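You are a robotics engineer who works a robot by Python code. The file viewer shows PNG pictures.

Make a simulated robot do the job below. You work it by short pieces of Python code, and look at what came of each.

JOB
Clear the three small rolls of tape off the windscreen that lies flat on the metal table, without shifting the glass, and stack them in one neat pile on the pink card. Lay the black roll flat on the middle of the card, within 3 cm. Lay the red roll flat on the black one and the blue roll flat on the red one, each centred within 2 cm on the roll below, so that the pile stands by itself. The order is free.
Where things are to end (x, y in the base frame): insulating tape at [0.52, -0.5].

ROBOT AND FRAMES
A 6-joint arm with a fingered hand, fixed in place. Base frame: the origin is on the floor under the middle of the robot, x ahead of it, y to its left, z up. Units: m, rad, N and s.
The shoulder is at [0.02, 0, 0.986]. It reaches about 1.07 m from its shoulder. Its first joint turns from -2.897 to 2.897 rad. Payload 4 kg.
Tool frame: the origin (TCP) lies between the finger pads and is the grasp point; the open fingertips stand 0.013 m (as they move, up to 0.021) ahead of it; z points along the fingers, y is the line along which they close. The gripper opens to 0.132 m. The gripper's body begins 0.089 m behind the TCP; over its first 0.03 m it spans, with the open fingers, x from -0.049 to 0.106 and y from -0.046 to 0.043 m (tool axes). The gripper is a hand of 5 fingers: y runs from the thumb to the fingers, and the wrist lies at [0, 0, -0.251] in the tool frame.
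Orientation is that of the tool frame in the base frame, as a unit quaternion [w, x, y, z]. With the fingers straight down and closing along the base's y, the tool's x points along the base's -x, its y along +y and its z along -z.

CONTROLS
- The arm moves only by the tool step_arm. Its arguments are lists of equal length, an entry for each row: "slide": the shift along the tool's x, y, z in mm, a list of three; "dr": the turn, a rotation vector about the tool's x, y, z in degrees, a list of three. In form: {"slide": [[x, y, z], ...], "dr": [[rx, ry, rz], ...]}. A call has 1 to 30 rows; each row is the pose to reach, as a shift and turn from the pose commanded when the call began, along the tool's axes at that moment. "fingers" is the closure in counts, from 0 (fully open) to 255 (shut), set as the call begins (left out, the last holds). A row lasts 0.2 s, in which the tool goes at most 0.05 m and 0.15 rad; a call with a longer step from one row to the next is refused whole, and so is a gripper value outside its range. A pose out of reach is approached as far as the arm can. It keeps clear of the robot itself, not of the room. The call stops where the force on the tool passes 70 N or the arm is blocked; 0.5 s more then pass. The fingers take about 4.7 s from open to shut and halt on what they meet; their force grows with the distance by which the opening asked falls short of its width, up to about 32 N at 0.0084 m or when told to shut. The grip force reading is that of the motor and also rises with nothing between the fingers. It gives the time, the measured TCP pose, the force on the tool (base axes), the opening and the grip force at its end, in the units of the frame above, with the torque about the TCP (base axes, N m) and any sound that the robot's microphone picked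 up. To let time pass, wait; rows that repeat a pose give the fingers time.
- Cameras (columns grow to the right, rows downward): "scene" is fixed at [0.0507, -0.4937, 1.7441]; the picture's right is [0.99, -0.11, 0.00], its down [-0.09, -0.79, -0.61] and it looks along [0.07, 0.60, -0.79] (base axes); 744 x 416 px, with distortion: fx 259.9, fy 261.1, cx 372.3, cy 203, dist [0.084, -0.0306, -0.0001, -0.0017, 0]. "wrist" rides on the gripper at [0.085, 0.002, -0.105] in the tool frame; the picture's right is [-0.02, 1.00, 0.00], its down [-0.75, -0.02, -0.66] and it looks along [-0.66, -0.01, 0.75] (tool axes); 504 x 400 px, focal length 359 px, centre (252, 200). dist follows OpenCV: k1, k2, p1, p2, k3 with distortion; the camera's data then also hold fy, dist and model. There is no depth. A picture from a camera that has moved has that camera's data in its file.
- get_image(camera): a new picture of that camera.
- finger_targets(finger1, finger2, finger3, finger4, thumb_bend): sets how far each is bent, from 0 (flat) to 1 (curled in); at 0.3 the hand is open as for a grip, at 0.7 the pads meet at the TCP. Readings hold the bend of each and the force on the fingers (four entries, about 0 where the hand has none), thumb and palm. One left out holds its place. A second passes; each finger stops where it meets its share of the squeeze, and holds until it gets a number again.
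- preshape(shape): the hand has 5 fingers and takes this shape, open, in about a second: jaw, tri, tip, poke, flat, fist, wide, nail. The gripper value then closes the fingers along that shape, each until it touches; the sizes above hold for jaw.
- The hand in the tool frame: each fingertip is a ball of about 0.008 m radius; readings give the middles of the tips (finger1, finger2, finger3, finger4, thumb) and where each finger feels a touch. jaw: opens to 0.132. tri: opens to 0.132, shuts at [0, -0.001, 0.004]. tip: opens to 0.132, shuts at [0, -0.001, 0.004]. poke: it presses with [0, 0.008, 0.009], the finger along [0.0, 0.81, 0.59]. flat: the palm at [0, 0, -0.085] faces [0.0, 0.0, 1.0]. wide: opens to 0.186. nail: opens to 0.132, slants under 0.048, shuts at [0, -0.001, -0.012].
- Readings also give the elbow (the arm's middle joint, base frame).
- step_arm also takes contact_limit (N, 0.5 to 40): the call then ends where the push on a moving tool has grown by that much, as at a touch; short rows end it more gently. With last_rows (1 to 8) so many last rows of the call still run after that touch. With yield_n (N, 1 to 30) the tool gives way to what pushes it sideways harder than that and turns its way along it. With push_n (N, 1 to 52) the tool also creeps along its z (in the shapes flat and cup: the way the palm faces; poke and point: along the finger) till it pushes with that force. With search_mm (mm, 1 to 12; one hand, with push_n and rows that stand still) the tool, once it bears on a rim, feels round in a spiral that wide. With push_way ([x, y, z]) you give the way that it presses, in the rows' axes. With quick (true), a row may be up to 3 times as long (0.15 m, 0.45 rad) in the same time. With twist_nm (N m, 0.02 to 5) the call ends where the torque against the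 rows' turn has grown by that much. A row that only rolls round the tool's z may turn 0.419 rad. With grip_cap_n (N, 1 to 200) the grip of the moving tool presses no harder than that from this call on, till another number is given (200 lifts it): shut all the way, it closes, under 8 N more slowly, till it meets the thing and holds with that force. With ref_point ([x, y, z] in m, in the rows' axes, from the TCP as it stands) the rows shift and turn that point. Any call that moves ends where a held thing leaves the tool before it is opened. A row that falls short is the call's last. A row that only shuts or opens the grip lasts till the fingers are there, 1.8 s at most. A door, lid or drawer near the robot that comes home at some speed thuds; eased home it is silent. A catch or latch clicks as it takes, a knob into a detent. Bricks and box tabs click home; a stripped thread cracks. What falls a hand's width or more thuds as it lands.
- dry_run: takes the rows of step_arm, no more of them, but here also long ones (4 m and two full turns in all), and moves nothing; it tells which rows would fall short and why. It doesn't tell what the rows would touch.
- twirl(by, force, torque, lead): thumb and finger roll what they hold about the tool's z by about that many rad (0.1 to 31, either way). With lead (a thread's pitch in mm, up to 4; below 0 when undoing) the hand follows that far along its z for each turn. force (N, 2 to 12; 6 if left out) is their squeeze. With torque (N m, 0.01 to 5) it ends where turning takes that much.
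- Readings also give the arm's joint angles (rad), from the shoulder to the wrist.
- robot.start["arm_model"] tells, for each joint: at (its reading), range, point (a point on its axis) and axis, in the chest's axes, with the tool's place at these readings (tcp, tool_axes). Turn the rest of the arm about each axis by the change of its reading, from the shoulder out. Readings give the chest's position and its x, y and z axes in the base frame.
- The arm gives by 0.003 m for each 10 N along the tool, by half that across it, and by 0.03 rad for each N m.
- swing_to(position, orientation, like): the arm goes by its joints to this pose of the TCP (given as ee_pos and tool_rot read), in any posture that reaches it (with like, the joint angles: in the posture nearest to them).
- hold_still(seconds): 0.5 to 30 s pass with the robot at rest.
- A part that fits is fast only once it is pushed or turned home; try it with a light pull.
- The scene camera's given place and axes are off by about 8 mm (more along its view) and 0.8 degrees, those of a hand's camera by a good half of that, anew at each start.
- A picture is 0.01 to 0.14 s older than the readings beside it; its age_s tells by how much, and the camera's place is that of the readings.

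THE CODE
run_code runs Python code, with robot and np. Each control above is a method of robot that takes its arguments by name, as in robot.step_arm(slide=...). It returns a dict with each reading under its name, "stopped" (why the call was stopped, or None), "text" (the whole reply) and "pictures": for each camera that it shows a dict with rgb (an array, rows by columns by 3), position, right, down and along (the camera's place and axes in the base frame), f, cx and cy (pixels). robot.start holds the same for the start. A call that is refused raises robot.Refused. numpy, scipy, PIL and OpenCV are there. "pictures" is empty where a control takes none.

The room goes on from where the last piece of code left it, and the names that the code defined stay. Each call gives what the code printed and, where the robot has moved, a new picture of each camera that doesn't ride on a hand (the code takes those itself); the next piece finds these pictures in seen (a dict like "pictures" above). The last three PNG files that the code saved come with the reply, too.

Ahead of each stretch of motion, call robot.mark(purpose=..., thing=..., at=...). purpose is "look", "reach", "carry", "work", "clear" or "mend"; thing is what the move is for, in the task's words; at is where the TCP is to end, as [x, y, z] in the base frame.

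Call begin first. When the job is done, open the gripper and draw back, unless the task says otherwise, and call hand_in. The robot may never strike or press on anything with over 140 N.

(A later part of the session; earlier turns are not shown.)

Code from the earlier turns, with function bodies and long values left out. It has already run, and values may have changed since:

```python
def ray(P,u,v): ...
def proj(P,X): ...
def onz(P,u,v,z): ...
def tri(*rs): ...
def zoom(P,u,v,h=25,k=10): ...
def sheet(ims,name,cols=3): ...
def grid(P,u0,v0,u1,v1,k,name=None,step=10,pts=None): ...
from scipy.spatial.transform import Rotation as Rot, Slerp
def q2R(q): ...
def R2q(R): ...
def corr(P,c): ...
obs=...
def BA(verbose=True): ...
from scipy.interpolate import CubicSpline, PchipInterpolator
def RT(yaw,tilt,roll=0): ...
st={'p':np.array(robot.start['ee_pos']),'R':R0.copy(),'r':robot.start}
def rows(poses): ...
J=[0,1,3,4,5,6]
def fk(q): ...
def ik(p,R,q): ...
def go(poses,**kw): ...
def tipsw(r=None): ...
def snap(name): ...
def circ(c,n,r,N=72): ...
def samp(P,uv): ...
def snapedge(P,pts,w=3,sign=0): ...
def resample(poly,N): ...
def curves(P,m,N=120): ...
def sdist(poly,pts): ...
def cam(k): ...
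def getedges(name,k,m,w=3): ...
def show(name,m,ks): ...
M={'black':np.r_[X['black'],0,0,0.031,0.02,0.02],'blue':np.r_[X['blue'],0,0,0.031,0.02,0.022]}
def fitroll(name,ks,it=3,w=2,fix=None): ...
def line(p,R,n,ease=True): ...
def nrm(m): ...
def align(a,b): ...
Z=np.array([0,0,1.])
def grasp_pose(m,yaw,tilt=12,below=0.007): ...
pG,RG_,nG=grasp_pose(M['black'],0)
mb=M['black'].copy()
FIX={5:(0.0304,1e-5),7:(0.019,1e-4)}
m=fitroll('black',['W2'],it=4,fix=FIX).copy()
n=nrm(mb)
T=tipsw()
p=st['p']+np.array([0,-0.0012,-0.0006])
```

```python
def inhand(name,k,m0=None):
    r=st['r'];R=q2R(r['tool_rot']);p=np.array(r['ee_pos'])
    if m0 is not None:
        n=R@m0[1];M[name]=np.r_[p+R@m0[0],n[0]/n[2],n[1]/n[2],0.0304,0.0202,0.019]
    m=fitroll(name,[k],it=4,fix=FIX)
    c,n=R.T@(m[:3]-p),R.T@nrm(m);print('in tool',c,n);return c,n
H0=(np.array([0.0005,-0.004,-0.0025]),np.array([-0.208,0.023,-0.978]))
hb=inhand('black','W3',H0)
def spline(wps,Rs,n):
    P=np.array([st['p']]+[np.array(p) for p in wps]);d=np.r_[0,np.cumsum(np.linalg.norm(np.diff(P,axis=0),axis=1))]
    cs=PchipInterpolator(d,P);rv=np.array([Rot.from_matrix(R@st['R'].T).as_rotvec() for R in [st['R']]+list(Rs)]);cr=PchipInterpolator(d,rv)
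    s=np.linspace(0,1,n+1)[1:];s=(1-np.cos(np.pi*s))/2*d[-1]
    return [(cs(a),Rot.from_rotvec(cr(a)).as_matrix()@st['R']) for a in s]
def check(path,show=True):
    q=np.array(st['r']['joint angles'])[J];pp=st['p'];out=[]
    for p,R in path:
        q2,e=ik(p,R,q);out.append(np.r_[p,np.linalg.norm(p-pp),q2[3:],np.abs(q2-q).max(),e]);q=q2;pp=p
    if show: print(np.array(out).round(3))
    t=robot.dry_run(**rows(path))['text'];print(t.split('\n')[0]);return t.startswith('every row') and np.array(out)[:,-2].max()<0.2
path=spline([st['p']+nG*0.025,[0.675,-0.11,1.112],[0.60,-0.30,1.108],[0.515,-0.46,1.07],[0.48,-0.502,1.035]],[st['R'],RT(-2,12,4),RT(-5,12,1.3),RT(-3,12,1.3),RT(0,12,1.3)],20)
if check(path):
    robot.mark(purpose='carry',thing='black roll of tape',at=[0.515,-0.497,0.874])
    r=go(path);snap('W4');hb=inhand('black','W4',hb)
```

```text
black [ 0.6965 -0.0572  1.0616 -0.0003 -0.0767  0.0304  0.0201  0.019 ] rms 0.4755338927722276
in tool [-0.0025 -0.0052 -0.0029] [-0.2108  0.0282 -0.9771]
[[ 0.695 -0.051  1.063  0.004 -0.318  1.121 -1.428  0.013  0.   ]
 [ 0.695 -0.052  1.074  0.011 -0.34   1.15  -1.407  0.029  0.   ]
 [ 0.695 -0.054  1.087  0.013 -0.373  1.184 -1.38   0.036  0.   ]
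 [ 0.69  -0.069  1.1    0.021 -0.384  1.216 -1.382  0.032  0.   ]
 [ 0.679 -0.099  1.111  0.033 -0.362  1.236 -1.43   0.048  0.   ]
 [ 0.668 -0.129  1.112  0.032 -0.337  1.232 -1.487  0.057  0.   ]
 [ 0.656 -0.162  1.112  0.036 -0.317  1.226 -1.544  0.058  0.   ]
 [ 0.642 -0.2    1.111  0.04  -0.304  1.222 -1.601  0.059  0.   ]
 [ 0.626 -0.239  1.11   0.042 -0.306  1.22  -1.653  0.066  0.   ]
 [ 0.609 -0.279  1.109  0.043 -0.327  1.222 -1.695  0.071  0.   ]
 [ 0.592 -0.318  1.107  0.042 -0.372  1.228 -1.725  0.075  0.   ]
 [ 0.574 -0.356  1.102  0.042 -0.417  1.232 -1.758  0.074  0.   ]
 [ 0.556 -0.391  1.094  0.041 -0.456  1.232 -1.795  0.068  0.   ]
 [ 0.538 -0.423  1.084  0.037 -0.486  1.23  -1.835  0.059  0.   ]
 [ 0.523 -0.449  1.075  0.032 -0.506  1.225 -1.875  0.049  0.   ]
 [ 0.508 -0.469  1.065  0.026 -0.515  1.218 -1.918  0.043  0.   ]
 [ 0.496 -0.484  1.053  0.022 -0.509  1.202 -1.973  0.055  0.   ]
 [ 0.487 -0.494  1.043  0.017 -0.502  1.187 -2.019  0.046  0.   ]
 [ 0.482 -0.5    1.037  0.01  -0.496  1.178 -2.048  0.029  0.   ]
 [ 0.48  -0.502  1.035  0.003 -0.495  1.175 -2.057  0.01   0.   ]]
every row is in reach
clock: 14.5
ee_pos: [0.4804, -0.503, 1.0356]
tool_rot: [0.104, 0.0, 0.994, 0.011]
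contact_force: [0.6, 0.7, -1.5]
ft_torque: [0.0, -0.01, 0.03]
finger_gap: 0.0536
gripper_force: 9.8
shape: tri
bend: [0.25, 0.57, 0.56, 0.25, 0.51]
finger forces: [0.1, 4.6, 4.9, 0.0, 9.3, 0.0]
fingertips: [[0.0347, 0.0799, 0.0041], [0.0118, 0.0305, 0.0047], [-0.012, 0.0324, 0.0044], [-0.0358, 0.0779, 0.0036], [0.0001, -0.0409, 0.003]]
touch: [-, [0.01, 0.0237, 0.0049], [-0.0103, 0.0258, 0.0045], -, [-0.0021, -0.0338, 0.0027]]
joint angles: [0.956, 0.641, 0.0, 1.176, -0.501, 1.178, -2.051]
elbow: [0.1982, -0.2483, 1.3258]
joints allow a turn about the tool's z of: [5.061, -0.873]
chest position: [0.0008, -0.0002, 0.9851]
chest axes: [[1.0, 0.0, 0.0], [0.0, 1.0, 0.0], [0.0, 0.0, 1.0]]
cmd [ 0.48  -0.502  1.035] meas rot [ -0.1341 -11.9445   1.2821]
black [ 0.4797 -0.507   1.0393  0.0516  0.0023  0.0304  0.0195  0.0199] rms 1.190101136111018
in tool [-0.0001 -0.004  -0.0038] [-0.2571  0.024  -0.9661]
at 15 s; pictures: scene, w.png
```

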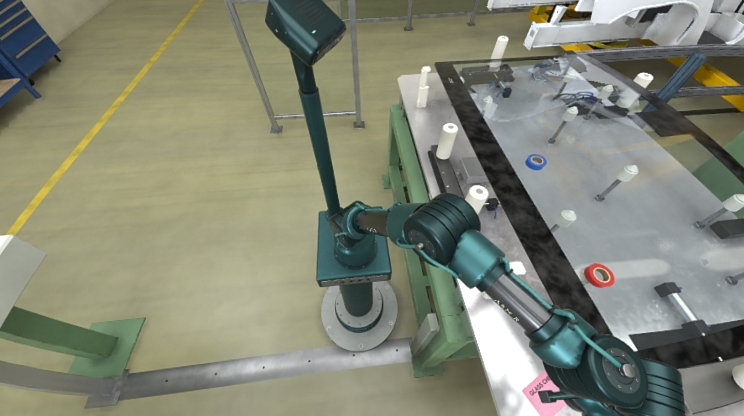

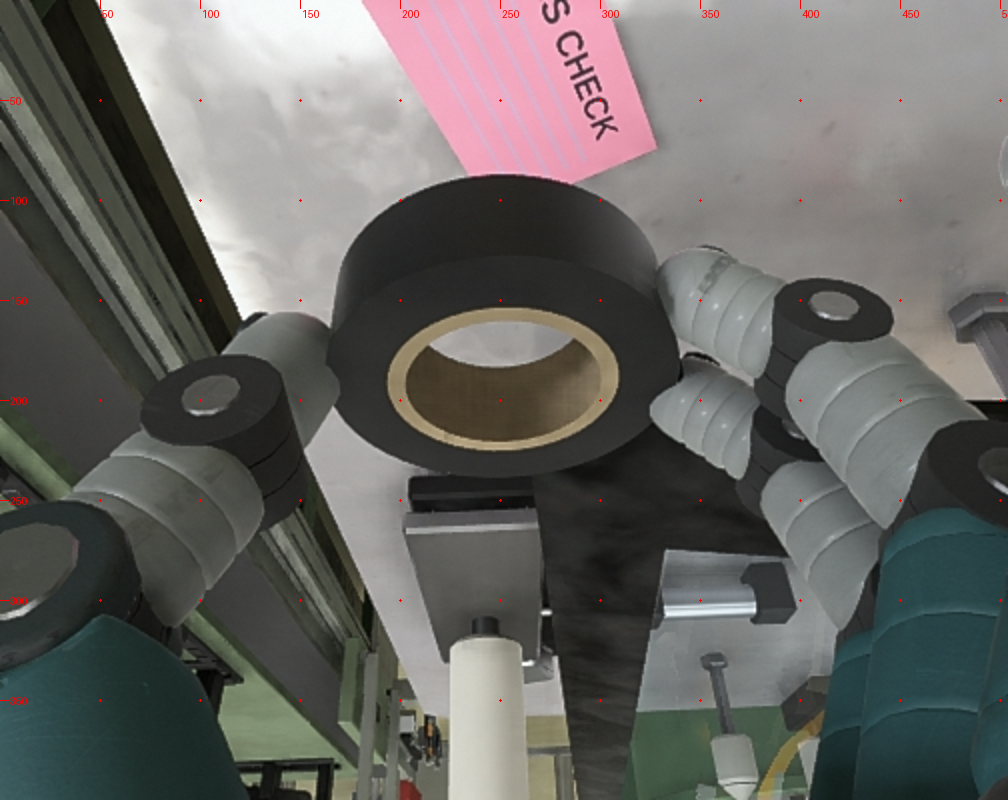

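```python
hb=(np.array([-0.0025,-0.0052,-0.0029]),np.array([-0.2108,0.0282,-0.9771]))
obs['cardc']={'S':(553,363.6),'W4':(328.5,74)};obs['frit']={'S':(623.2,353.7),'W4':(332.5,274.5)}
obs['pinbase4'].update({'W4':(356.5,330.5),'W2':(139.5,303)});obs['pinbase']['W2']=(351,217);obs['pinbase3']['W2']=(250,301);obs['black']['W2']=tuple(proj(cam('W2'),m[:3])[0])
cS,cW,C,X=BA()
zt=X['cardc'][2];Sc=cam('S');P=cam('W4')
print('card',[onz(Sc,*p,zt)[:2] for p in [(553,363.6),(522,390.6),(578.2,392.6)]],(onz(Sc,522,390.6,zt)+onz(Sc,578.2,392.6,zt))/2)
print('card W',[onz(P,*p,zt)[:2] for p in [(181,0),(234,88),(302,0),(328.5,74),(286,91)]])
for z in (0.96,0.97,0.98,0.99):
    print(z,[onz(Sc,400+p[0]/3,p[1]/3,z)[:2] for p in [(560,1110),(590,1145),(630,1153),(760,1125)]],[onz(P,*p,z)[:2] for p in [(390,198),(490,200),(267,240),(278,330)]])
```

```text
scene [-0.0067 -0.0029 -0.0047] [-0.1259 -0.855  -0.313 ] wrist [-0.004   0.0004  0.0083] [ 0.0276 -0.1833  0.2527] cost 16.381708612424042
blue [0.6975 0.1486 1.0728] [0.0035 0.0019 0.0031] {'S': [0.0, -0.0], 'W0': [-0.0, -0.0]}
black [ 0.698  -0.0521  1.0598] [0.002  0.0008 0.0018] {'S': [0.1, -0.2], 'W0': [-0.2, -0.2], 'W1': [-1.9, 0.7], 'W2': [1.0, -0.5]}
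post [0.4532 0.036  1.0658] [0.002  0.0014 0.0028] {'S': [0.0, -0.0], 'W0': [0.0, -0.0]}
pinbase [1.0461 0.1089 0.8555] [0.0057 0.0027 0.0042] {'S': [-0.3, 0.0], 'W0': [0.4, -0.6], 'W1': [-0.7, 0.6], 'W2': [0.2, 0.2]}
pintop [1.0444 0.1095 1.0414] [0.0048 0.0024 0.0029] {'S': [0.1, -1.5], 'W0': [-0.4, 0.3], 'W1': [-0.5, -1.0]}
screw1 [0.4329 0.1286 0.8959] [0.0024 0.0019 0.0047] {'S': [0.4, -0.1], 'W0': [0.0, -0.3]}
screw2 [0.433  0.2087 0.8954] [0.0026 0.0022 0.0055] {'S': [0.2, -0.0], 'W0': [0.0, -0.2]}
screw3 [0.4321 0.2872 0.8969] [0.0029 0.0031 0.0065] {'S': [0.1, -0.0], 'W0': [0.0, -0.1]}
pc1 [ 0.4811 -0.0625  0.8942] [0.0023 0.0018 0.0036] {'S': [-0.4, 0.1], 'W0': [-0.0, 0.5]}
pc2 [ 0.4261 -0.0627  0.8918] [0.0021 0.0018 0.0036] {'S': [0.9, -0.1], 'W0': [0.1, -0.8]}
box1 [0.538  0.2509 0.8951] [0.0037 0.0028 0.006 ] {'S': [-0.2, 0.1], 'W0': [-0.0, 0.2]}
box2 [0.5318 0.3617 0.9047] [0.0046 0.0045 0.0077] {'S': [-0.3, 0.1], 'W0': [-0.0, 0.3]}
pinbase2 [1.0459 0.4817 0.8475] [0.0099 0.0067 0.0084] {'S': [-0.1, 0.3], 'W0': [0.1, 0.4]}
pintop2 [1.0319 0.474  1.0434] [0.0081 0.0055 0.0054] {'S': [0.0, -0.0], 'W0': [-0.0, -0.0]}
pinbase3 [ 1.3338 -0.0507  0.8546] [0.0067 0.0024 0.0038] {'S': [-0.1, 0.2], 'W0': [0.3, -0.6], 'W1': [-0.4, 0.9], 'W2': [0.3, 0.0]}
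pinbase4 [ 1.2742 -0.2662  0.8542] [0.004  0.0022 0.0026] {'S': [0.0, 0.5], 'W0': [0.0, -0.9], 'W1': [0.1, 0.5], 'W4': [0.3, 1.0], 'W2': [0.3, -0.3]}
cardc [ 0.5641 -0.4378  0.8457] [0.007  0.0025 0.0104] {'S': [-0.2, 0.0], 'W4': [-0.1, 0.1]}
frit [ 0.6655 -0.4409  0.9834] [0.0041 0.0015 0.0025] {'S': [0.1, 0.2], 'W4': [0.3, -0.1]}
card [array([ 0.5646, -0.4378]), array([ 0.4489, -0.4904]), array([ 0.5968, -0.5068])] [ 0.5228 -0.4986  0.8457]
card W [array([ 0.4992, -0.5522]), array([ 0.5744, -0.5193]), array([ 0.5024, -0.4658]), array([ 0.5639, -0.4378]), array([ 0.5796, -0.4733])]
0.96 [array([ 0.5731, -0.4642]), array([ 0.5827, -0.4886]), array([ 0.611 , -0.4964]), array([ 0.7273, -0.4888])] [array([ 0.5907, -0.4072]), array([ 0.5979, -0.3313]), array([ 0.6438, -0.4958]), array([ 0.8904, -0.478 ])]
0.97 [array([ 0.5664, -0.4645]), array([ 0.5759, -0.4887]), array([ 0.6038, -0.4964]), array([ 0.7186, -0.4889])] [array([ 0.5771, -0.4137]), array([ 0.5838, -0.3426]), array([ 0.6267, -0.4965]), array([ 0.8573, -0.4799])]
0.98 [array([ 0.5597, -0.4649]), array([ 0.5691, -0.4888]), array([ 0.5966, -0.4963]), array([ 0.71  , -0.4889])] [array([ 0.5635, -0.4201]), array([ 0.5698, -0.354 ]), array([ 0.6097, -0.4972]), array([ 0.8243, -0.4818])]
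0.99 [array([ 0.553 , -0.4653]), array([ 0.5623, -0.4888]), array([ 0.5894, -0.4963]), array([ 0.7013, -0.489 ])] [array([ 0.55  , -0.4266]), array([ 0.5557, -0.3654]), array([ 0.5927, -0.4979]), array([ 0.7913, -0.4836])]
at 15 s; pictures: none, as the robot has not moved
```

```python
def place_pose(h,xy,ztop,yaw=15):
    R=RT(yaw,12,1.3);R=align(R@h[1]/np.linalg.norm(h[1]),Z)@R
    return np.r_[xy,ztop]-R@h[0],R
a=np.linspace(np.pi,1.5*np.pi,12)
GE=np.r_[[[0.558,y,0.98+0.17*(y+0.461)] for y in np.linspace(-0.25,-0.461,30)],np.c_[0.593+0.035*np.cos(a),-0.461+0.035*np.sin(a),0.977+0*a],[[x,-0.497,0.975] for x in np.linspace(0.593,0.75,15)]]
def clear(path):
    o=[]
    for p,R in path:
        g=(GE-p)@R;dd=[]
        for lo,hi in (([-.051,-.086,-.18],[.106,.111,.013]),([-.06,-.06,-.3],[.06,.06,-.18])):
            dd.append(np.linalg.norm(np.maximum(0,np.maximum(np.array(lo)-g,g-np.array(hi))),axis=1).min())
        o.append(min(dd))
    return np.array(o).round(3)
XY=np.array([0.513,-0.502])
pP,RP=place_pose(hb,XY,0.85+0.019)
path=line(pP+[-0.002,0,0.018],RP,9);print(pP,clear(path))
if check(path,False) and clear(path).min()>0.015:
    r=go(path);snap('W5');print(tipsw())
```

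```text
[ 0.5098 -0.4974  0.8658] [0.046 0.036 0.026 0.019 0.02  0.022 0.023 0.024 0.024]
every row is in reach
clock: 16.7
ee_pos: [0.5078, -0.498, 0.8815]
tool_rot: [0.103, -0.13, 0.986, 0.028]
contact_force: [0.1, 0.1, 0.5]
ft_torque: [-0.01, -0.01, 0.01]
finger_gap: 0.0536
gripper_force: 10.0
shape: tri
bend: [0.25, 0.57, 0.56, 0.25, 0.51]
finger forces: [0.0, 4.6, 5.0, 0.0, 9.3, 0.0]
fingertips: [[0.0347, 0.0799, 0.0041], [0.0118, 0.0305, 0.0047], [-0.012, 0.0324, 0.0044], [-0.0358, 0.0779, 0.0036], [0.0001, -0.0409, 0.003]]
touch: [-, [0.0097, 0.0234, 0.0048], [-0.0102, 0.0261, 0.0052], -, [-0.0019, -0.0343, 0.0027]]
joint angles: [0.913, 0.805, 0.0, 1.297, -0.361, 0.953, -2.44]
elbow: [0.2341, -0.2834, 1.2715]
joints allow a turn about the tool's z of: [5.411, -0.524]
chest position: [0.0008, -0.0002, 0.9851]
chest axes: [[1.0, 0.0, 0.0], [0.0, 1.0, 0.0], [0.0, 0.0, 1.0]]
cmd [ 0.5078 -0.4974  0.8838] meas rot [ 14.8446 -12.1395   1.6659]
[[ 0.4549 -0.4293  0.8725]
 [ 0.4896 -0.4711  0.8753]
 [ 0.5115 -0.4634  0.8806]
 [ 0.5219 -0.4136  0.8877]
 [ 0.519  -0.5372  0.8774]]
at 17 s; pictures: scene, w.png
```

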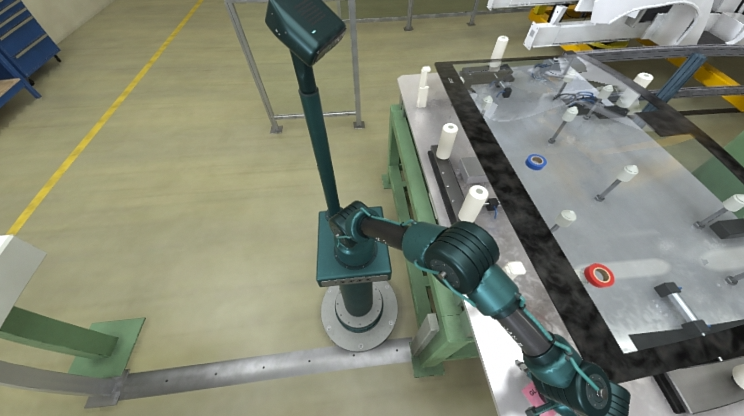

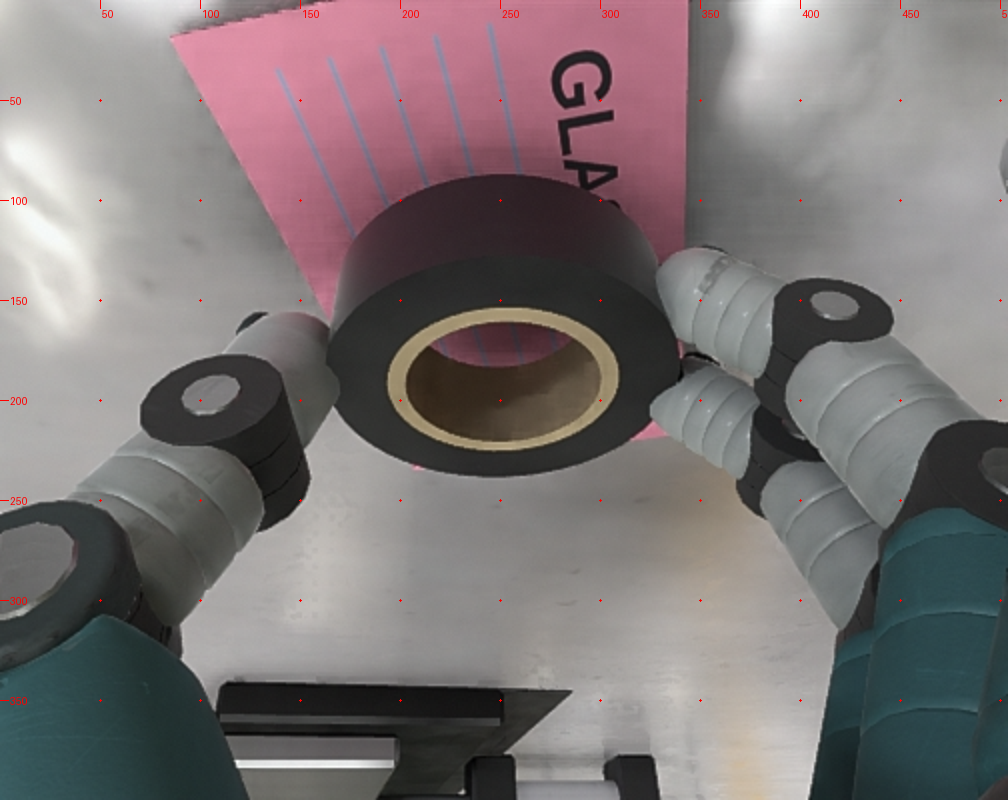

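```python
P5=cam('W5');P4=cam('W4')
for z in (0.843,0.847,0.851,0.855,0.859):
    c1=onz(P5,85,18,z);c2=onz(P5,207,235,z);c3=onz(P5,342,216,z);c3b=onz(P4,328.5,74,z)
    print(z,c1[:2],c2[:2],c3[:2],c3b[:2],np.linalg.norm(c1-c2).round(4),np.linalg.norm(c3-c2).round(4),((c1+c3)/2)[:2])
```

```text
0.843 [ 0.484  -0.5636] [ 0.6113 -0.5057] [ 0.575  -0.4296] [ 0.5658 -0.437 ] 0.1399 0.0844 [ 0.5295 -0.4966]
0.847 [ 0.4817 -0.5624] [ 0.6048 -0.5065] [ 0.5696 -0.4329] [ 0.5631 -0.4381] 0.1352 0.0815 [ 0.5257 -0.4977]
0.851 [ 0.4794 -0.5612] [ 0.5982 -0.5072] [ 0.5642 -0.4362] [ 0.5603 -0.4391] 0.1305 0.0787 [ 0.5218 -0.4987]
0.855 [ 0.4771 -0.5601] [ 0.5916 -0.508 ] [ 0.5589 -0.4395] [ 0.5576 -0.4401] 0.1258 0.0759 [ 0.518  -0.4998]
0.859 [ 0.4748 -0.5589] [ 0.5851 -0.5088] [ 0.5535 -0.4429] [ 0.5549 -0.4412] 0.1211 0.073 [ 0.5142 -0.5009]
at 17 s; pictures: none, as the robot has not moved
```

```python
XY=np.array([0.514,-0.501])
def place_pose(h,xy,ztop,yaw=15,lean=0):
    R=RT(yaw,12,1.3);R=align(R@h[1]/np.linalg.norm(h[1]),Z)@R
    R=Rot.from_rotvec(R[:,1]*np.radians(lean)).as_matrix()@R
    return np.r_[xy,ztop]-R@h[0],R
pP,RP=place_pose(hb,XY,0.854+0.019,lean=1.3)
r=go([(pP+[0,0,d/1000],RP) for d in (10,6.5,4,2.5,1.5,.5,-.5,-1.5,-2.5,-3.5,-4.5)],contact_limit=2.5)
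print(tipsw());snap('W6')
```

```text
clock: 18.7
ee_pos: [0.5109, -0.4975, 0.8719]
tool_rot: [0.092, -0.13, 0.987, 0.027]
contact_force: [0.1, 0.0, 1.6]
ft_torque: [-0.02, -0.03, 0.0]
finger_gap: 0.0536
gripper_force: 10.3
shape: tri
bend: [0.25, 0.57, 0.56, 0.25, 0.51]
finger forces: [0.1, 4.7, 5.4, 0.1, 9.5, 0.0]
fingertips: [[0.0347, 0.0799, 0.0041], [0.0118, 0.0305, 0.0047], [-0.012, 0.0324, 0.0044], [-0.0358, 0.0779, 0.0036], [0.0001, -0.0409, 0.003]]
touch: [-, [0.0103, 0.0241, 0.0049], [-0.01, 0.0258, 0.005], -, [-0.002, -0.0341, 0.003]]
joint angles: [0.895, 0.82, 0.0, 1.295, -0.323, 0.951, -2.459]
elbow: [0.2443, -0.2798, 1.264]
joints allow a turn about the tool's z of: [5.411, -0.524]
chest position: [0.0008, -0.0002, 0.9851]
chest axes: [[1.0, 0.0, 0.0], [0.0, 1.0, 0.0], [0.0, 0.0, 1.0]]
stopped in row 8: the force on the tool changed by as much as was asked; the commanded pose now lies on the row's line, as far along as the tool got
cmd [ 0.5109 -0.4975  0.8719] meas rot [ 14.8437 -10.8698   1.7138]
[[ 0.4578 -0.4288  0.8637]
 [ 0.4925 -0.4707  0.866 ]
 [ 0.5146 -0.4629  0.8708]
 [ 0.5251 -0.4131  0.8774]
 [ 0.522  -0.5368  0.8677]]
at 19 s; pictures: scene, w.png
```

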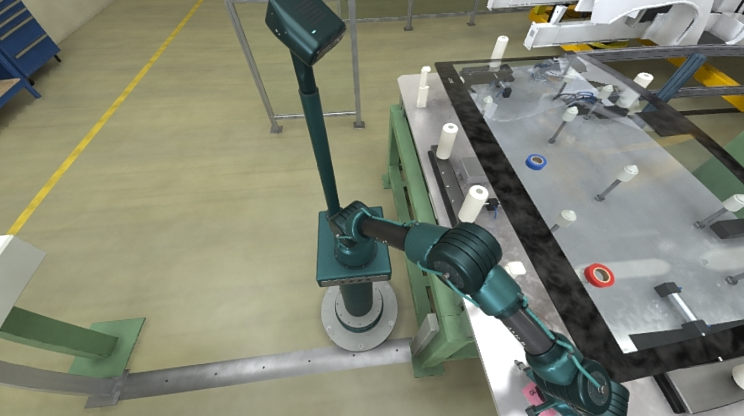

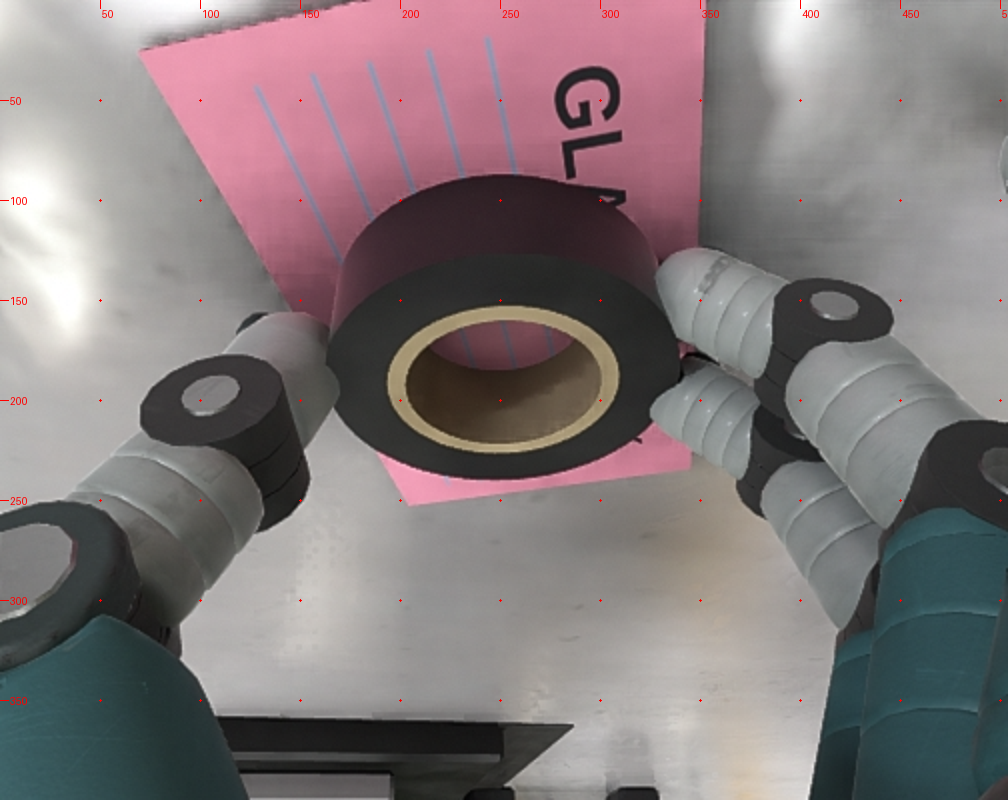

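```python
pB,RB=st['p'].copy(),st['R'].copy()
robot.mark(purpose='clear',thing='black roll of tape',at=[0.478,-0.505,1.03])
r=go([(st['p'],st['R'])],fingers=85)
snap('W7');inhand('black','W7',hb);mBlack=M['black'].copy()
sheet(show('black',M['black'],['W7']),'z.png',1)
M['red'][:3]=onz(cam('S'),601.8,275,1.03)
fitroll('red',['S'],fix={5:(0.0304,.0001)})
```

```text
clock: 20.5
ee_pos: [0.5109, -0.4975, 0.8716]
tool_rot: [0.092, -0.13, 0.987, 0.027]
contact_force: [-0.3, -0.7, -0.3]
mean force: [-0.16, -0.1, 0.72]
ft_torque: [0.0, -0.01, 0.03]
finger_gap: 0.0875
gripper_force: 0.1
shape: tri
bend: [0.02, 0.44, 0.44, 0.02, 0.44]
finger forces: [0.0, 0.1, 0.0, 0.1, 0.0, 0.0]
fingertips: [[0.0362, 0.1031, -0.0126], [0.0121, 0.051, 0.0048], [-0.0117, 0.0528, 0.0052], [-0.0356, 0.1023, -0.0127], [0.001, -0.0538, 0.003]]
joint angles: [0.895, 0.82, 0.0, 1.295, -0.323, 0.951, -2.459]
elbow: [0.2443, -0.2798, 1.264]
joints allow a turn about the tool's z of: [5.411, -0.524]
chest position: [0.0008, -0.0002, 0.9851]
chest axes: [[1.0, 0.0, 0.0], [0.0, 1.0, 0.0], [0.0, 0.0, 1.0]]
cmd [ 0.5109 -0.4975  0.8719] meas rot [ 14.8437 -10.8698   1.7138]
black [ 0.513  -0.5005  0.8718  0.0009  0.0061  0.0304  0.0202  0.019 ] rms 0.3873321347542342
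in tool [-0.0012 -0.0034 -0.    ] [-0.1909  0.035  -0.981 ]
red [ 0.6961 -0.2612  1.0307 -0.0039 -0.157   0.0304  0.021   0.02  ] rms 0.1334871440700089
at 21 s; pictures: scene, w.png, z.png
```

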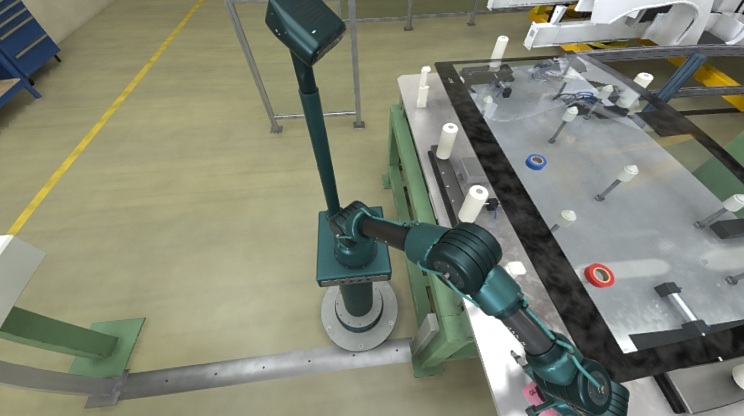

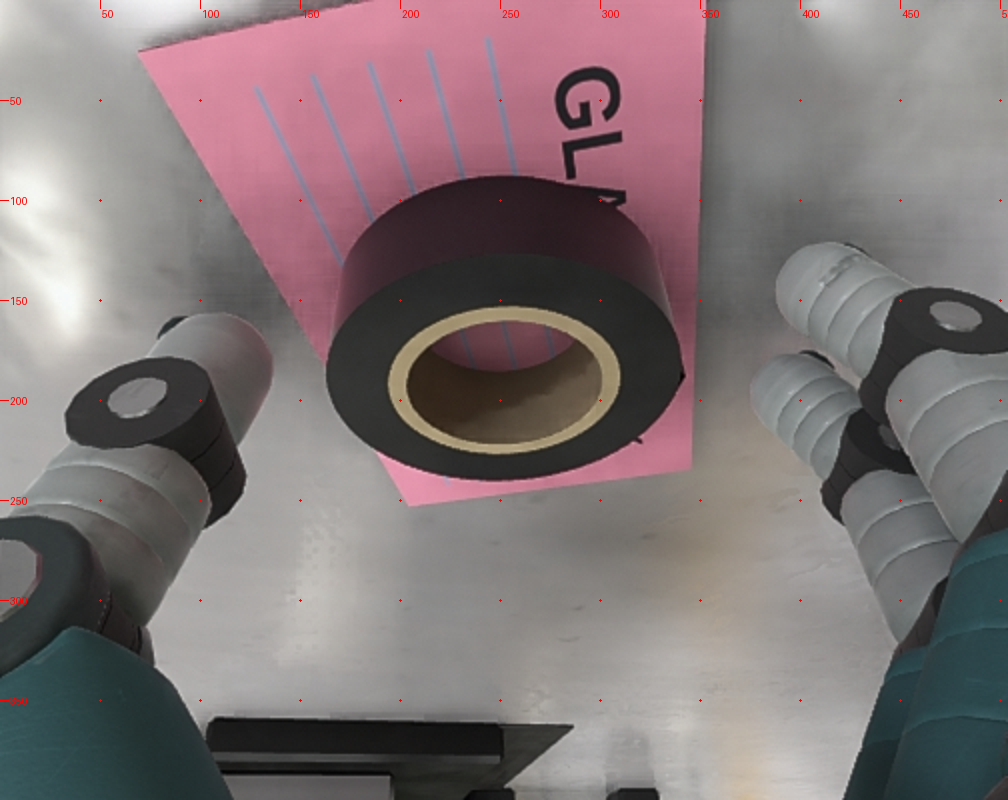

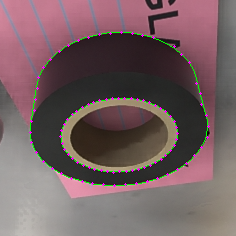

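```python
def grasp_pose(m,yaw,tilt=12,below=0.007):
    n=nrm(m);R=align(Z,n)@RT(yaw,tilt,1.3)
    return m[:3]-n*below-R@np.array([0,-0.003,0.004]),R,n
pG,RG_,nG=grasp_pose(M['red'],-8)
path=spline([st['p']+[-0.003,0,0.028],[0.486,-0.504,0.985],[0.492,-0.488,1.048],[0.56,-0.41,1.078],[0.65,-0.315,1.08],pG+nG*0.035],[st['R'],RT(10,12,1.3),RT(0,12,1.3),RT(-8,12,3),RT(-9,12,8),RG_],22)
print(clear(path))
ok=check(path)
if ok and clear(path).min()>0.015:
    robot.mark(purpose='reach',thing='red roll of tape',at=pG.round(3).tolist())
    r=go(path);snap('W8');fitroll('red',['W8'],it=6,w=3,fix=FIX);sheet(show('red',M['red'],['W8','S']),'z.png',2)
```

```text
[0.021 0.021 0.02  0.019 0.022 0.025 0.026 0.038 0.053 0.062 0.063 0.058
 0.052 0.046 0.042 0.038 0.035 0.03  0.026 0.026 0.028 0.029]
[[ 0.511 -0.498  0.874  0.003 -0.326  0.957 -2.456  0.006  0.   ]
 [ 0.51  -0.498  0.882  0.007 -0.333  0.97  -2.449  0.013  0.   ]
 [ 0.509 -0.498  0.894  0.012 -0.345  0.992 -2.438  0.022  0.   ]
 [ 0.506 -0.498  0.911  0.017 -0.362  1.019 -2.422  0.028  0.   ]
 [ 0.5   -0.499  0.931  0.021 -0.388  1.046 -2.394  0.027  0.   ]
 [ 0.491 -0.502  0.955  0.025 -0.42   1.072 -2.35   0.044  0.   ]
 [ 0.486 -0.504  0.982  0.028 -0.46   1.109 -2.28   0.07   0.   ]
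 [ 0.487 -0.5    1.015  0.033 -0.501  1.159 -2.156  0.124  0.   ]
 [ 0.491 -0.49   1.045  0.032 -0.517  1.195 -2.02   0.136  0.   ]
 [ 0.503 -0.473  1.06   0.026 -0.507  1.206 -1.933  0.087  0.   ]
 [ 0.527 -0.446  1.072  0.038 -0.503  1.218 -1.824  0.109  0.   ]
 [ 0.554 -0.417  1.078  0.04  -0.513  1.229 -1.723  0.1    0.   ]
 [ 0.577 -0.391  1.079  0.034 -0.55   1.239 -1.638  0.085  0.   ]
 [ 0.6   -0.368  1.079  0.033 -0.632  1.255 -1.518  0.12   0.   ]
 [ 0.622 -0.345  1.08   0.031 -0.753  1.275 -1.364  0.154  0.   ]
 [ 0.641 -0.325  1.08   0.028 -0.981  1.311 -1.11   0.254  0.   ]
 [ 0.657 -0.307  1.079  0.024 -1.038  1.311 -1.02   0.09   0.003]
 [ 0.671 -0.292  1.075  0.021 -1.033  1.305 -0.993  0.028  0.005]
 [ 0.682 -0.279  1.07   0.017 -1.028  1.302 -0.973  0.022  0.006]
 [ 0.689 -0.27   1.066  0.013 -1.024  1.299 -0.959  0.016  0.007]
 [ 0.694 -0.265  1.064  0.008 -1.021  1.297 -0.95   0.01   0.008]
 [ 0.696 -0.263  1.063  0.003 -1.02   1.296 -0.948  0.003  0.008]]
would fall short: row 17, 18, 19, 20, 21, 22 (row 17: the arm can't take that pose from this posture; short by 0.014 m and 0.017 rad; another posture of the arm reaches the last pose)
at 21 s; pictures: scene
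```

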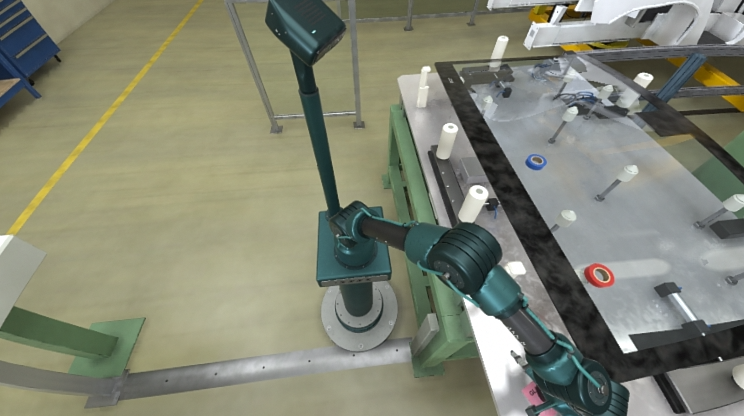

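```python
for yaw in (-15,-25,-35,-45,-55):
  for tilt in (12,14):
    p,R,n=grasp_pose(M['red'],yaw,tilt)
    print(yaw,tilt,[(lambda o:(o[0][3:].round(2),round(o[1],3)))(ik(p+n*d,R,np.array([.45,.6,1.1,-.3,1.1,-1.4]))) for d in (0,0.035,0.055)])
```

```text
-15 12 [(array([-0.63,  1.21, -1.19]), np.float64(0.0)), (array([-0.97,  1.32, -0.86]), np.float64(0.005)), (array([-0.96,  1.32, -0.87]), np.float64(0.013))]
-15 14 [(array([-0.54,  1.14, -1.27]), np.float64(0.0)), (array([-0.77,  1.25, -1.06]), np.float64(0.0)), (array([-0.98,  1.31, -0.86]), np.float64(0.005))]
-25 12 [(array([-0.49,  1.21, -1.12]), np.float64(0.0)), (array([-0.89,  1.35, -0.75]), np.float64(0.0)), (array([-0.88,  1.35, -0.76]), np.float64(0.008))]
-25 14 [(array([-0.42,  1.15, -1.19]), np.float64(0.0)), (array([-0.57,  1.25, -1.05]), np.float64(0.0)), (array([-0.89,  1.34, -0.75]), np.float64(0.0))]
-35 12 [(array([-0.38,  1.22, -1.03]), np.float64(0.0)), (array([-0.59,  1.33, -0.84]), np.float64(0.0)), (array([-0.79,  1.39, -0.66]), np.float64(0.005))]
-35 14 [(array([-0.3 ,  1.16, -1.1 ]), np.float64(0.0)), (array([-0.41,  1.26, -1.  ]), np.float64(0.0)), (array([-0.55,  1.33, -0.87]), np.float64(0.0))]
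-45 12 [(array([-0.27,  1.24, -0.93]), np.float64(0.0)), (array([-0.42,  1.34, -0.81]), np.float64(0.0)), (array([-0.68,  1.42, -0.57]), np.float64(0.002))]
-45 14 [(array([-0.2 ,  1.18, -1.  ]), np.float64(0.0)), (array([-0.27,  1.28, -0.94]), np.float64(0.0)), (array([-0.36,  1.34, -0.86]), np.float64(0.0))]
-55 12 [(array([-0.17,  1.27, -0.84]), np.float64(0.0)), (array([-0.28,  1.37, -0.75]), np.float64(0.0)), (array([-0.56,  1.46, -0.49]), np.float64(0.0))]
-55 14 [(array([-0.09,  1.21, -0.9 ]), np.float64(0.0)), (array([-0.13,  1.31, -0.87]), np.float64(0.0)), (array([-0.17,  1.38, -0.83]), np.float64(0.0))]
at 21 s; pictures: none, as the robot has not moved
```

```python
pG,RG_,nG=grasp_pose(M['red'],-38,13)
path=spline([st['p']+[-0.003,0,0.028],[0.486,-0.504,0.985],[0.492,-0.488,1.048],[0.56,-0.41,1.078],[0.65,-0.315,1.078],pG+nG*0.032],[st['R'],RT(10,12,1.3),RT(0,12,1.3),RT(-15,12,2),RT(-31,10,6.5),RG_],23)
print(clear(path))
ok=check(path)
if ok and clear(path).min()>0.015:
    robot.mark(purpose='reach',thing='red roll of tape',at=pG.round(3).tolist())
    r=go(path);snap('W8');fitroll('red',['W8'],it=6,w=3,fix=FIX);sheet(show('red',M['red'],['W8','S']),'z.png',2)
```

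```text
[0.021 0.021 0.02  0.019 0.021 0.024 0.025 0.032 0.047 0.059 0.062 0.058
 0.049 0.039 0.036 0.034 0.033 0.03  0.023 0.016 0.011 0.01  0.011]
[[ 0.511 -0.498  0.874  0.002 -0.326  0.956 -2.456  0.005  0.   ]
 [ 0.51  -0.498  0.881  0.007 -0.332  0.969 -2.45   0.012  0.   ]
 [ 0.509 -0.498  0.892  0.011 -0.343  0.989 -2.44   0.02   0.   ]
 [ 0.507 -0.498  0.907  0.015 -0.359  1.015 -2.425  0.026  0.   ]
 [ 0.501 -0.499  0.926  0.02  -0.382  1.04  -2.401  0.025  0.   ]
 [ 0.493 -0.501  0.948  0.024 -0.411  1.065 -2.363  0.038  0.   ]
 [ 0.487 -0.504  0.973  0.026 -0.448  1.096 -2.304  0.059  0.   ]
 [ 0.486 -0.503  1.003  0.029 -0.49   1.144 -2.206  0.098  0.   ]
 [ 0.489 -0.494  1.036  0.034 -0.521  1.187 -2.067  0.139  0.   ]
 [ 0.496 -0.481  1.054  0.024 -0.502  1.198 -1.969  0.098  0.   ]
 [ 0.515 -0.459  1.067  0.032 -0.458  1.201 -1.873  0.096  0.   ]
 [ 0.541 -0.431  1.076  0.039 -0.403  1.202 -1.775  0.098  0.   ]
 [ 0.565 -0.405  1.078  0.035 -0.343  1.197 -1.691  0.084  0.   ]
 [ 0.587 -0.381  1.078  0.032 -0.317  1.2   -1.592  0.099  0.   ]
 [ 0.608 -0.359  1.078  0.031 -0.325  1.215 -1.474  0.118  0.   ]
 [ 0.628 -0.338  1.078  0.029 -0.349  1.233 -1.353  0.122  0.   ]
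 [ 0.646 -0.319  1.078  0.026 -0.374  1.252 -1.24   0.113  0.   ]
 [ 0.661 -0.303  1.076  0.023 -0.391  1.267 -1.147  0.093  0.   ]
 [ 0.674 -0.289  1.072  0.019 -0.399  1.274 -1.074  0.073  0.   ]
 [ 0.684 -0.277  1.067  0.016 -0.406  1.279 -1.017  0.057  0.   ]
 [ 0.691 -0.269  1.063  0.012 -0.412  1.282 -0.974  0.042  0.   ]
 [ 0.696 -0.265  1.061  0.007 -0.417  1.285 -0.948  0.027  0.   ]
 [ 0.697 -0.263  1.06   0.002 -0.419  1.285 -0.939  0.009  0.   ]]
every row is in reach
at 21 s; pictures: scene
```

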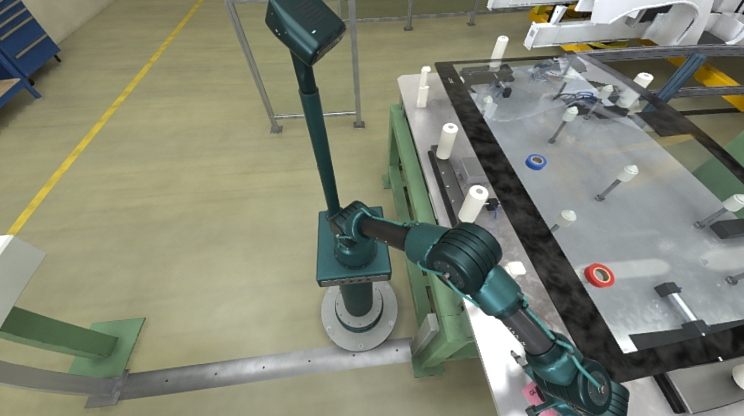

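```python
def clear(path):
    o=[]
    for p,R in path:
        g=(GE-p)@R;dd=[]
        for lo,hi in (([-.051,-.086,-.18],[.051,.111,.02]),([0,-.03,-.14],[.11,.03,-.085]),([-.06,-.06,-.3],[.06,.06,-.18])):
            dd.append(np.linalg.norm(np.maximum(0,np.maximum(np.array(lo)-g,g-np.array(hi))),axis=1).min())
        o.append(min(dd))
    return np.array(o).round(3)
print(clear(path))
if clear(path).min()>0.015:
    robot.mark(purpose='reach',thing='red roll of tape',at=pG.round(3).tolist())
    r=go(path);snap('W8');fitroll('red',['W8'],it=6,w=3,fix=FIX);sheet(show('red',M['red'],['W8','S']),'z.png',2)
```

```text
[0.021 0.021 0.02  0.019 0.021 0.024 0.025 0.027 0.041 0.052 0.055 0.051
 0.042 0.044 0.048 0.047 0.044 0.043 0.044 0.046 0.049 0.052 0.053]
clock: 25.5
ee_pos: [0.6977, -0.2623, 1.0581]
tool_rot: [0.089, 0.327, 0.94, 0.047]
contact_force: [-0.5, -0.1, 0.3]
ft_torque: [-0.01, 0.01, 0.04]
finger_gap: 0.0878
gripper_force: 0.0
shape: tri
bend: [0.01, 0.44, 0.44, 0.01, 0.43]
finger forces: [0.0, 0.1, 0.0, 0.0, 0.1, 0.1]
fingertips: [[0.0362, 0.1031, -0.0126], [0.0112, 0.0527, 0.0044], [-0.0117, 0.0528, 0.0052], [-0.0356, 0.1023, -0.0127], [0.001, -0.0538, 0.003]]
joint angles: [0.456, 0.717, 0.0, 0.958, -0.408, 1.278, -0.955]
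elbow: [0.3168, -0.146, 1.304]
joints allow a turn about the tool's z of: [3.84, -2.094]
chest position: [0.0008, -0.0002, 0.9851]
chest axes: [[1.0, 0.0, 0.0], [0.0, 1.0, 0.0], [0.0, 0.0, 1.0]]
cmd [ 0.6971 -0.2629  1.0597] meas rot [-38.9468  -7.8449   8.5025]
red [ 0.6913 -0.2613  1.0357  0.0037 -0.1497  0.0304  0.0201  0.019 ] rms 0.510211853846295
at 26 s; pictures: scene, w.png, z.png
```

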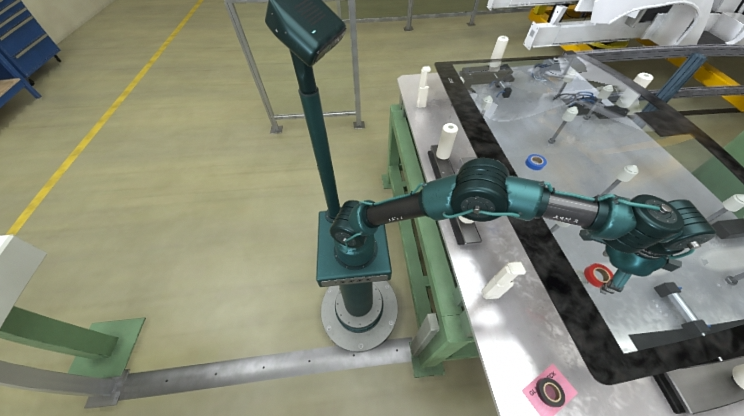

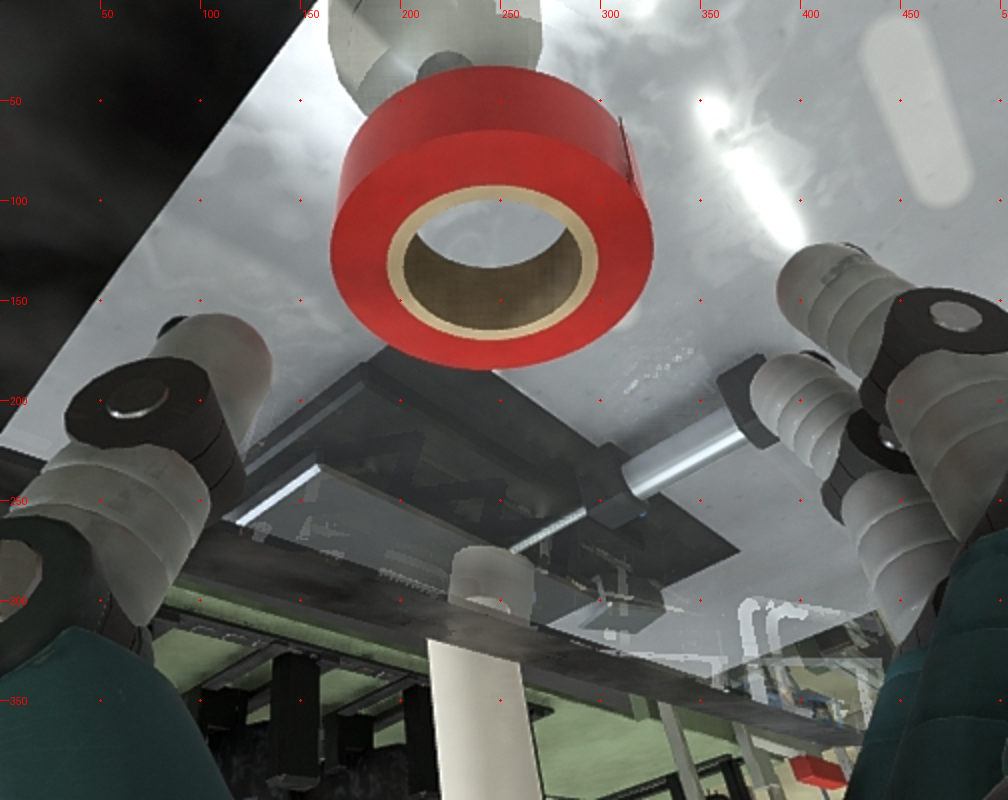

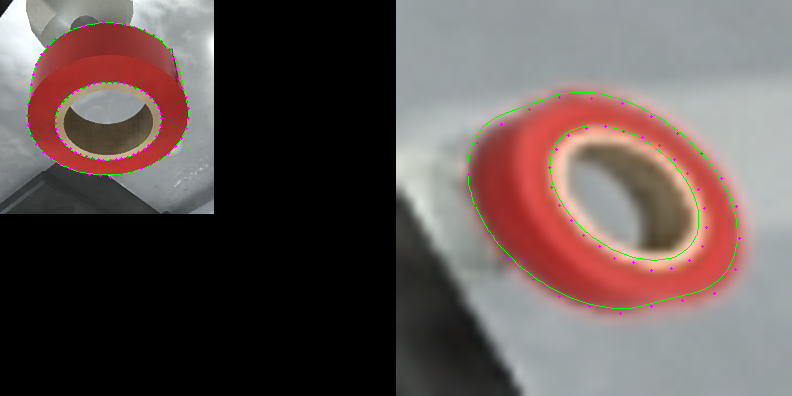

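```python
def descend_and_grip(name,yaw,k1,k2):
    global pG,RG_,nG
    pG,RG_,nG=grasp_pose(M[name],yaw,12,0.0068)
    h=(st['p']-pG)@nG
    mid=line(pG+nG*h*0.62,RG_,3,False)
    r=go(mid+[(pG+nG*h*f,RG_) for f in (.45,.3,.17,.07,0)],contact_limit=3)
    snap(k1);c,n=inhand(name,k1);T=tipsw();hh=(T-M[name][:3])@nG;print('tips below top',hh)
    if r['stopped'] is None and abs(c[0]+0.001)<0.003 and abs(c[1]+0.003)<0.004 and hh[2]<-0.003:
        r=go([(st['p'],st['R'])]*5,fingers=255,grip_cap_n=10);snap(k2)
    return c,n
hr=descend_and_grip('red',-38,'W9','W10')
```

```text
clock: 27.4
ee_pos: [0.6916, -0.2573, 1.0327]
tool_rot: [0.077, 0.329, 0.94, 0.044]
contact_force: [0.5, 1.2, -0.4]
ft_torque: [-0.03, -0.05, 0.01]
finger_gap: 0.0878
gripper_force: 0.1
shape: tri
bend: [0.01, 0.44, 0.44, 0.01, 0.43]
finger forces: [0.0, 0.0, 0.1, 0.1, 0.0, 0.0]
fingertips: [[0.0362, 0.1031, -0.0126], [0.0112, 0.0527, 0.0044], [-0.0117, 0.0528, 0.0052], [-0.0356, 0.1023, -0.0127], [0.001, -0.0538, 0.003]]
joint angles: [0.44, 0.71, 0.0, 1.044, -0.319, 1.227, -1.028]
elbow: [0.3167, -0.1392, 1.3057]
joints allow a turn about the tool's z of: [4.014, -1.92]
chest position: [0.0008, -0.0002, 0.9851]
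chest axes: [[1.0, 0.0, 0.0], [0.0, 1.0, 0.0], [0.0, 0.0, 1.0]]
cmd [ 0.6924 -0.2581  1.0333] meas rot [-39.0294  -6.6522   7.7199]
red [ 0.6907 -0.2606  1.0354  0.042  -0.1766  0.0304  0.0195  0.0204] rms 1.6210842650338289
in tool [-0.0017 -0.0028 -0.0029] [-0.2545  0.0211 -0.9668]
tips below top [ 0.0035 -0.0088 -0.0048  0.0186 -0.0073]
clock: 30.8
ee_pos: [0.6915, -0.2573, 1.0328]
tool_rot: [0.077, 0.329, 0.94, 0.044]
contact_force: [-0.4, 0.3, -0.4]
mean force: [-0.08, 0.07, 0.01]
ft_torque: [0.05, -0.04, 0.0]
finger_gap: 0.0525
gripper_force: 9.7
shape: tri
bend: [0.23, 0.57, 0.55, 0.23, 0.52]
finger forces: [0.1, 4.0, 5.3, 0.0, 9.2, 0.0]
fingertips: [[0.0347, 0.0815, 0.0017], [0.0129, 0.0288, 0.005], [-0.0122, 0.0317, 0.0048], [-0.0351, 0.0812, 0.0023], [-0.0004, -0.0404, 0.0035]]
touch: [-, [0.0087, 0.0241, 0.006], [-0.0105, 0.0246, 0.0049], -, [-0.0006, -0.033, 0.0034]]
joint angles: [0.44, 0.71, 0.0, 1.044, -0.319, 1.227, -1.028]
elbow: [0.3167, -0.1392, 1.3057]
joints allow a turn about the tool's z of: [4.014, -1.92]
chest position: [0.0008, -0.0002, 0.9851]
chest axes: [[1.0, 0.0, 0.0], [0.0, 1.0, 0.0], [0.0, 0.0, 1.0]]
cmd [ 0.6924 -0.2581  1.0333] meas rot [-39.0294  -6.6522   7.7199]
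at 31 s; pictures: scene, w.png
```

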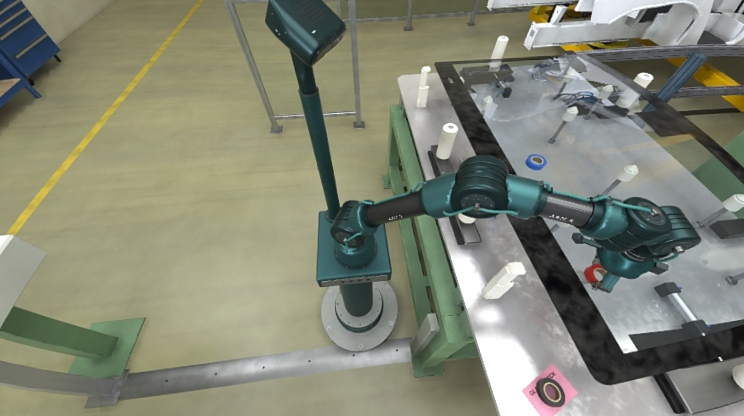

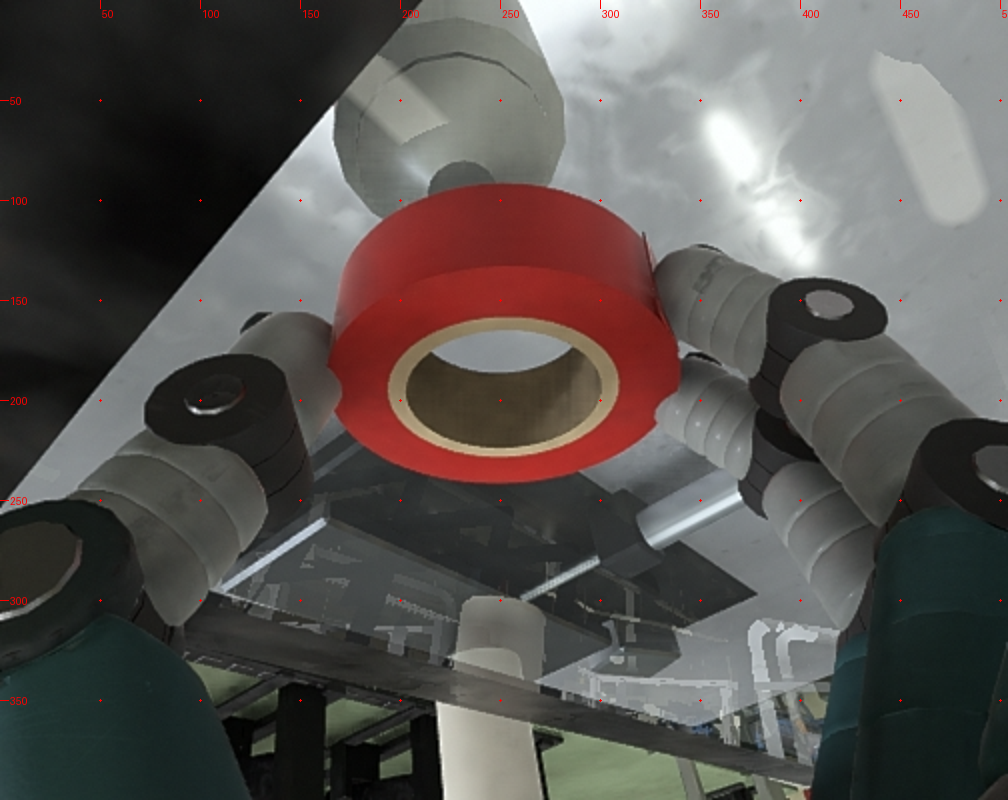

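```python
FIX={5:(0.0304,1e-5),6:(0.0202,1e-5),7:(0.019,1e-5)}
h=(np.array([-0.0025,-0.0037,-0.002]),np.array([-0.215,0.02,-0.976]))
for i in range(2): h=inhand('red','W10',h)
hr=h;ims=show('red',M['red'],['W10'])
for i in range(2): h=inhand('red','W9',h)
ims+=show('red',M['red'],['W9'])
sheet([i.resize((500,500)) for i in ims],'z.png',2)
```

```text
red [ 0.6896 -0.2616  1.0349  0.0102 -0.1506  0.0304  0.0202  0.019 ] rms 0.3337915497367131
in tool [-0.0015 -0.0042 -0.0025] [-0.2154  0.022  -0.9763]
red [ 0.6896 -0.2616  1.0349  0.0102 -0.1505  0.0304  0.0202  0.019 ] rms 0.33940229923595
in tool [-0.0015 -0.0042 -0.0025] [-0.2154  0.0221 -0.9763]
red [ 0.6903 -0.2603  1.0345  0.0045 -0.1516  0.0304  0.0202  0.019 ] rms 0.4215189400966789
in tool [-0.0011 -0.0029 -0.002 ] [-0.2117  0.0178 -0.9772]
red [ 0.6903 -0.2603  1.0345  0.0045 -0.1516  0.0304  0.0202  0.019 ] rms 0.4224513180895885
in tool [-0.0011 -0.0029 -0.002 ] [-0.2117  0.0178 -0.9772]
at 31 s; pictures: z.png
```

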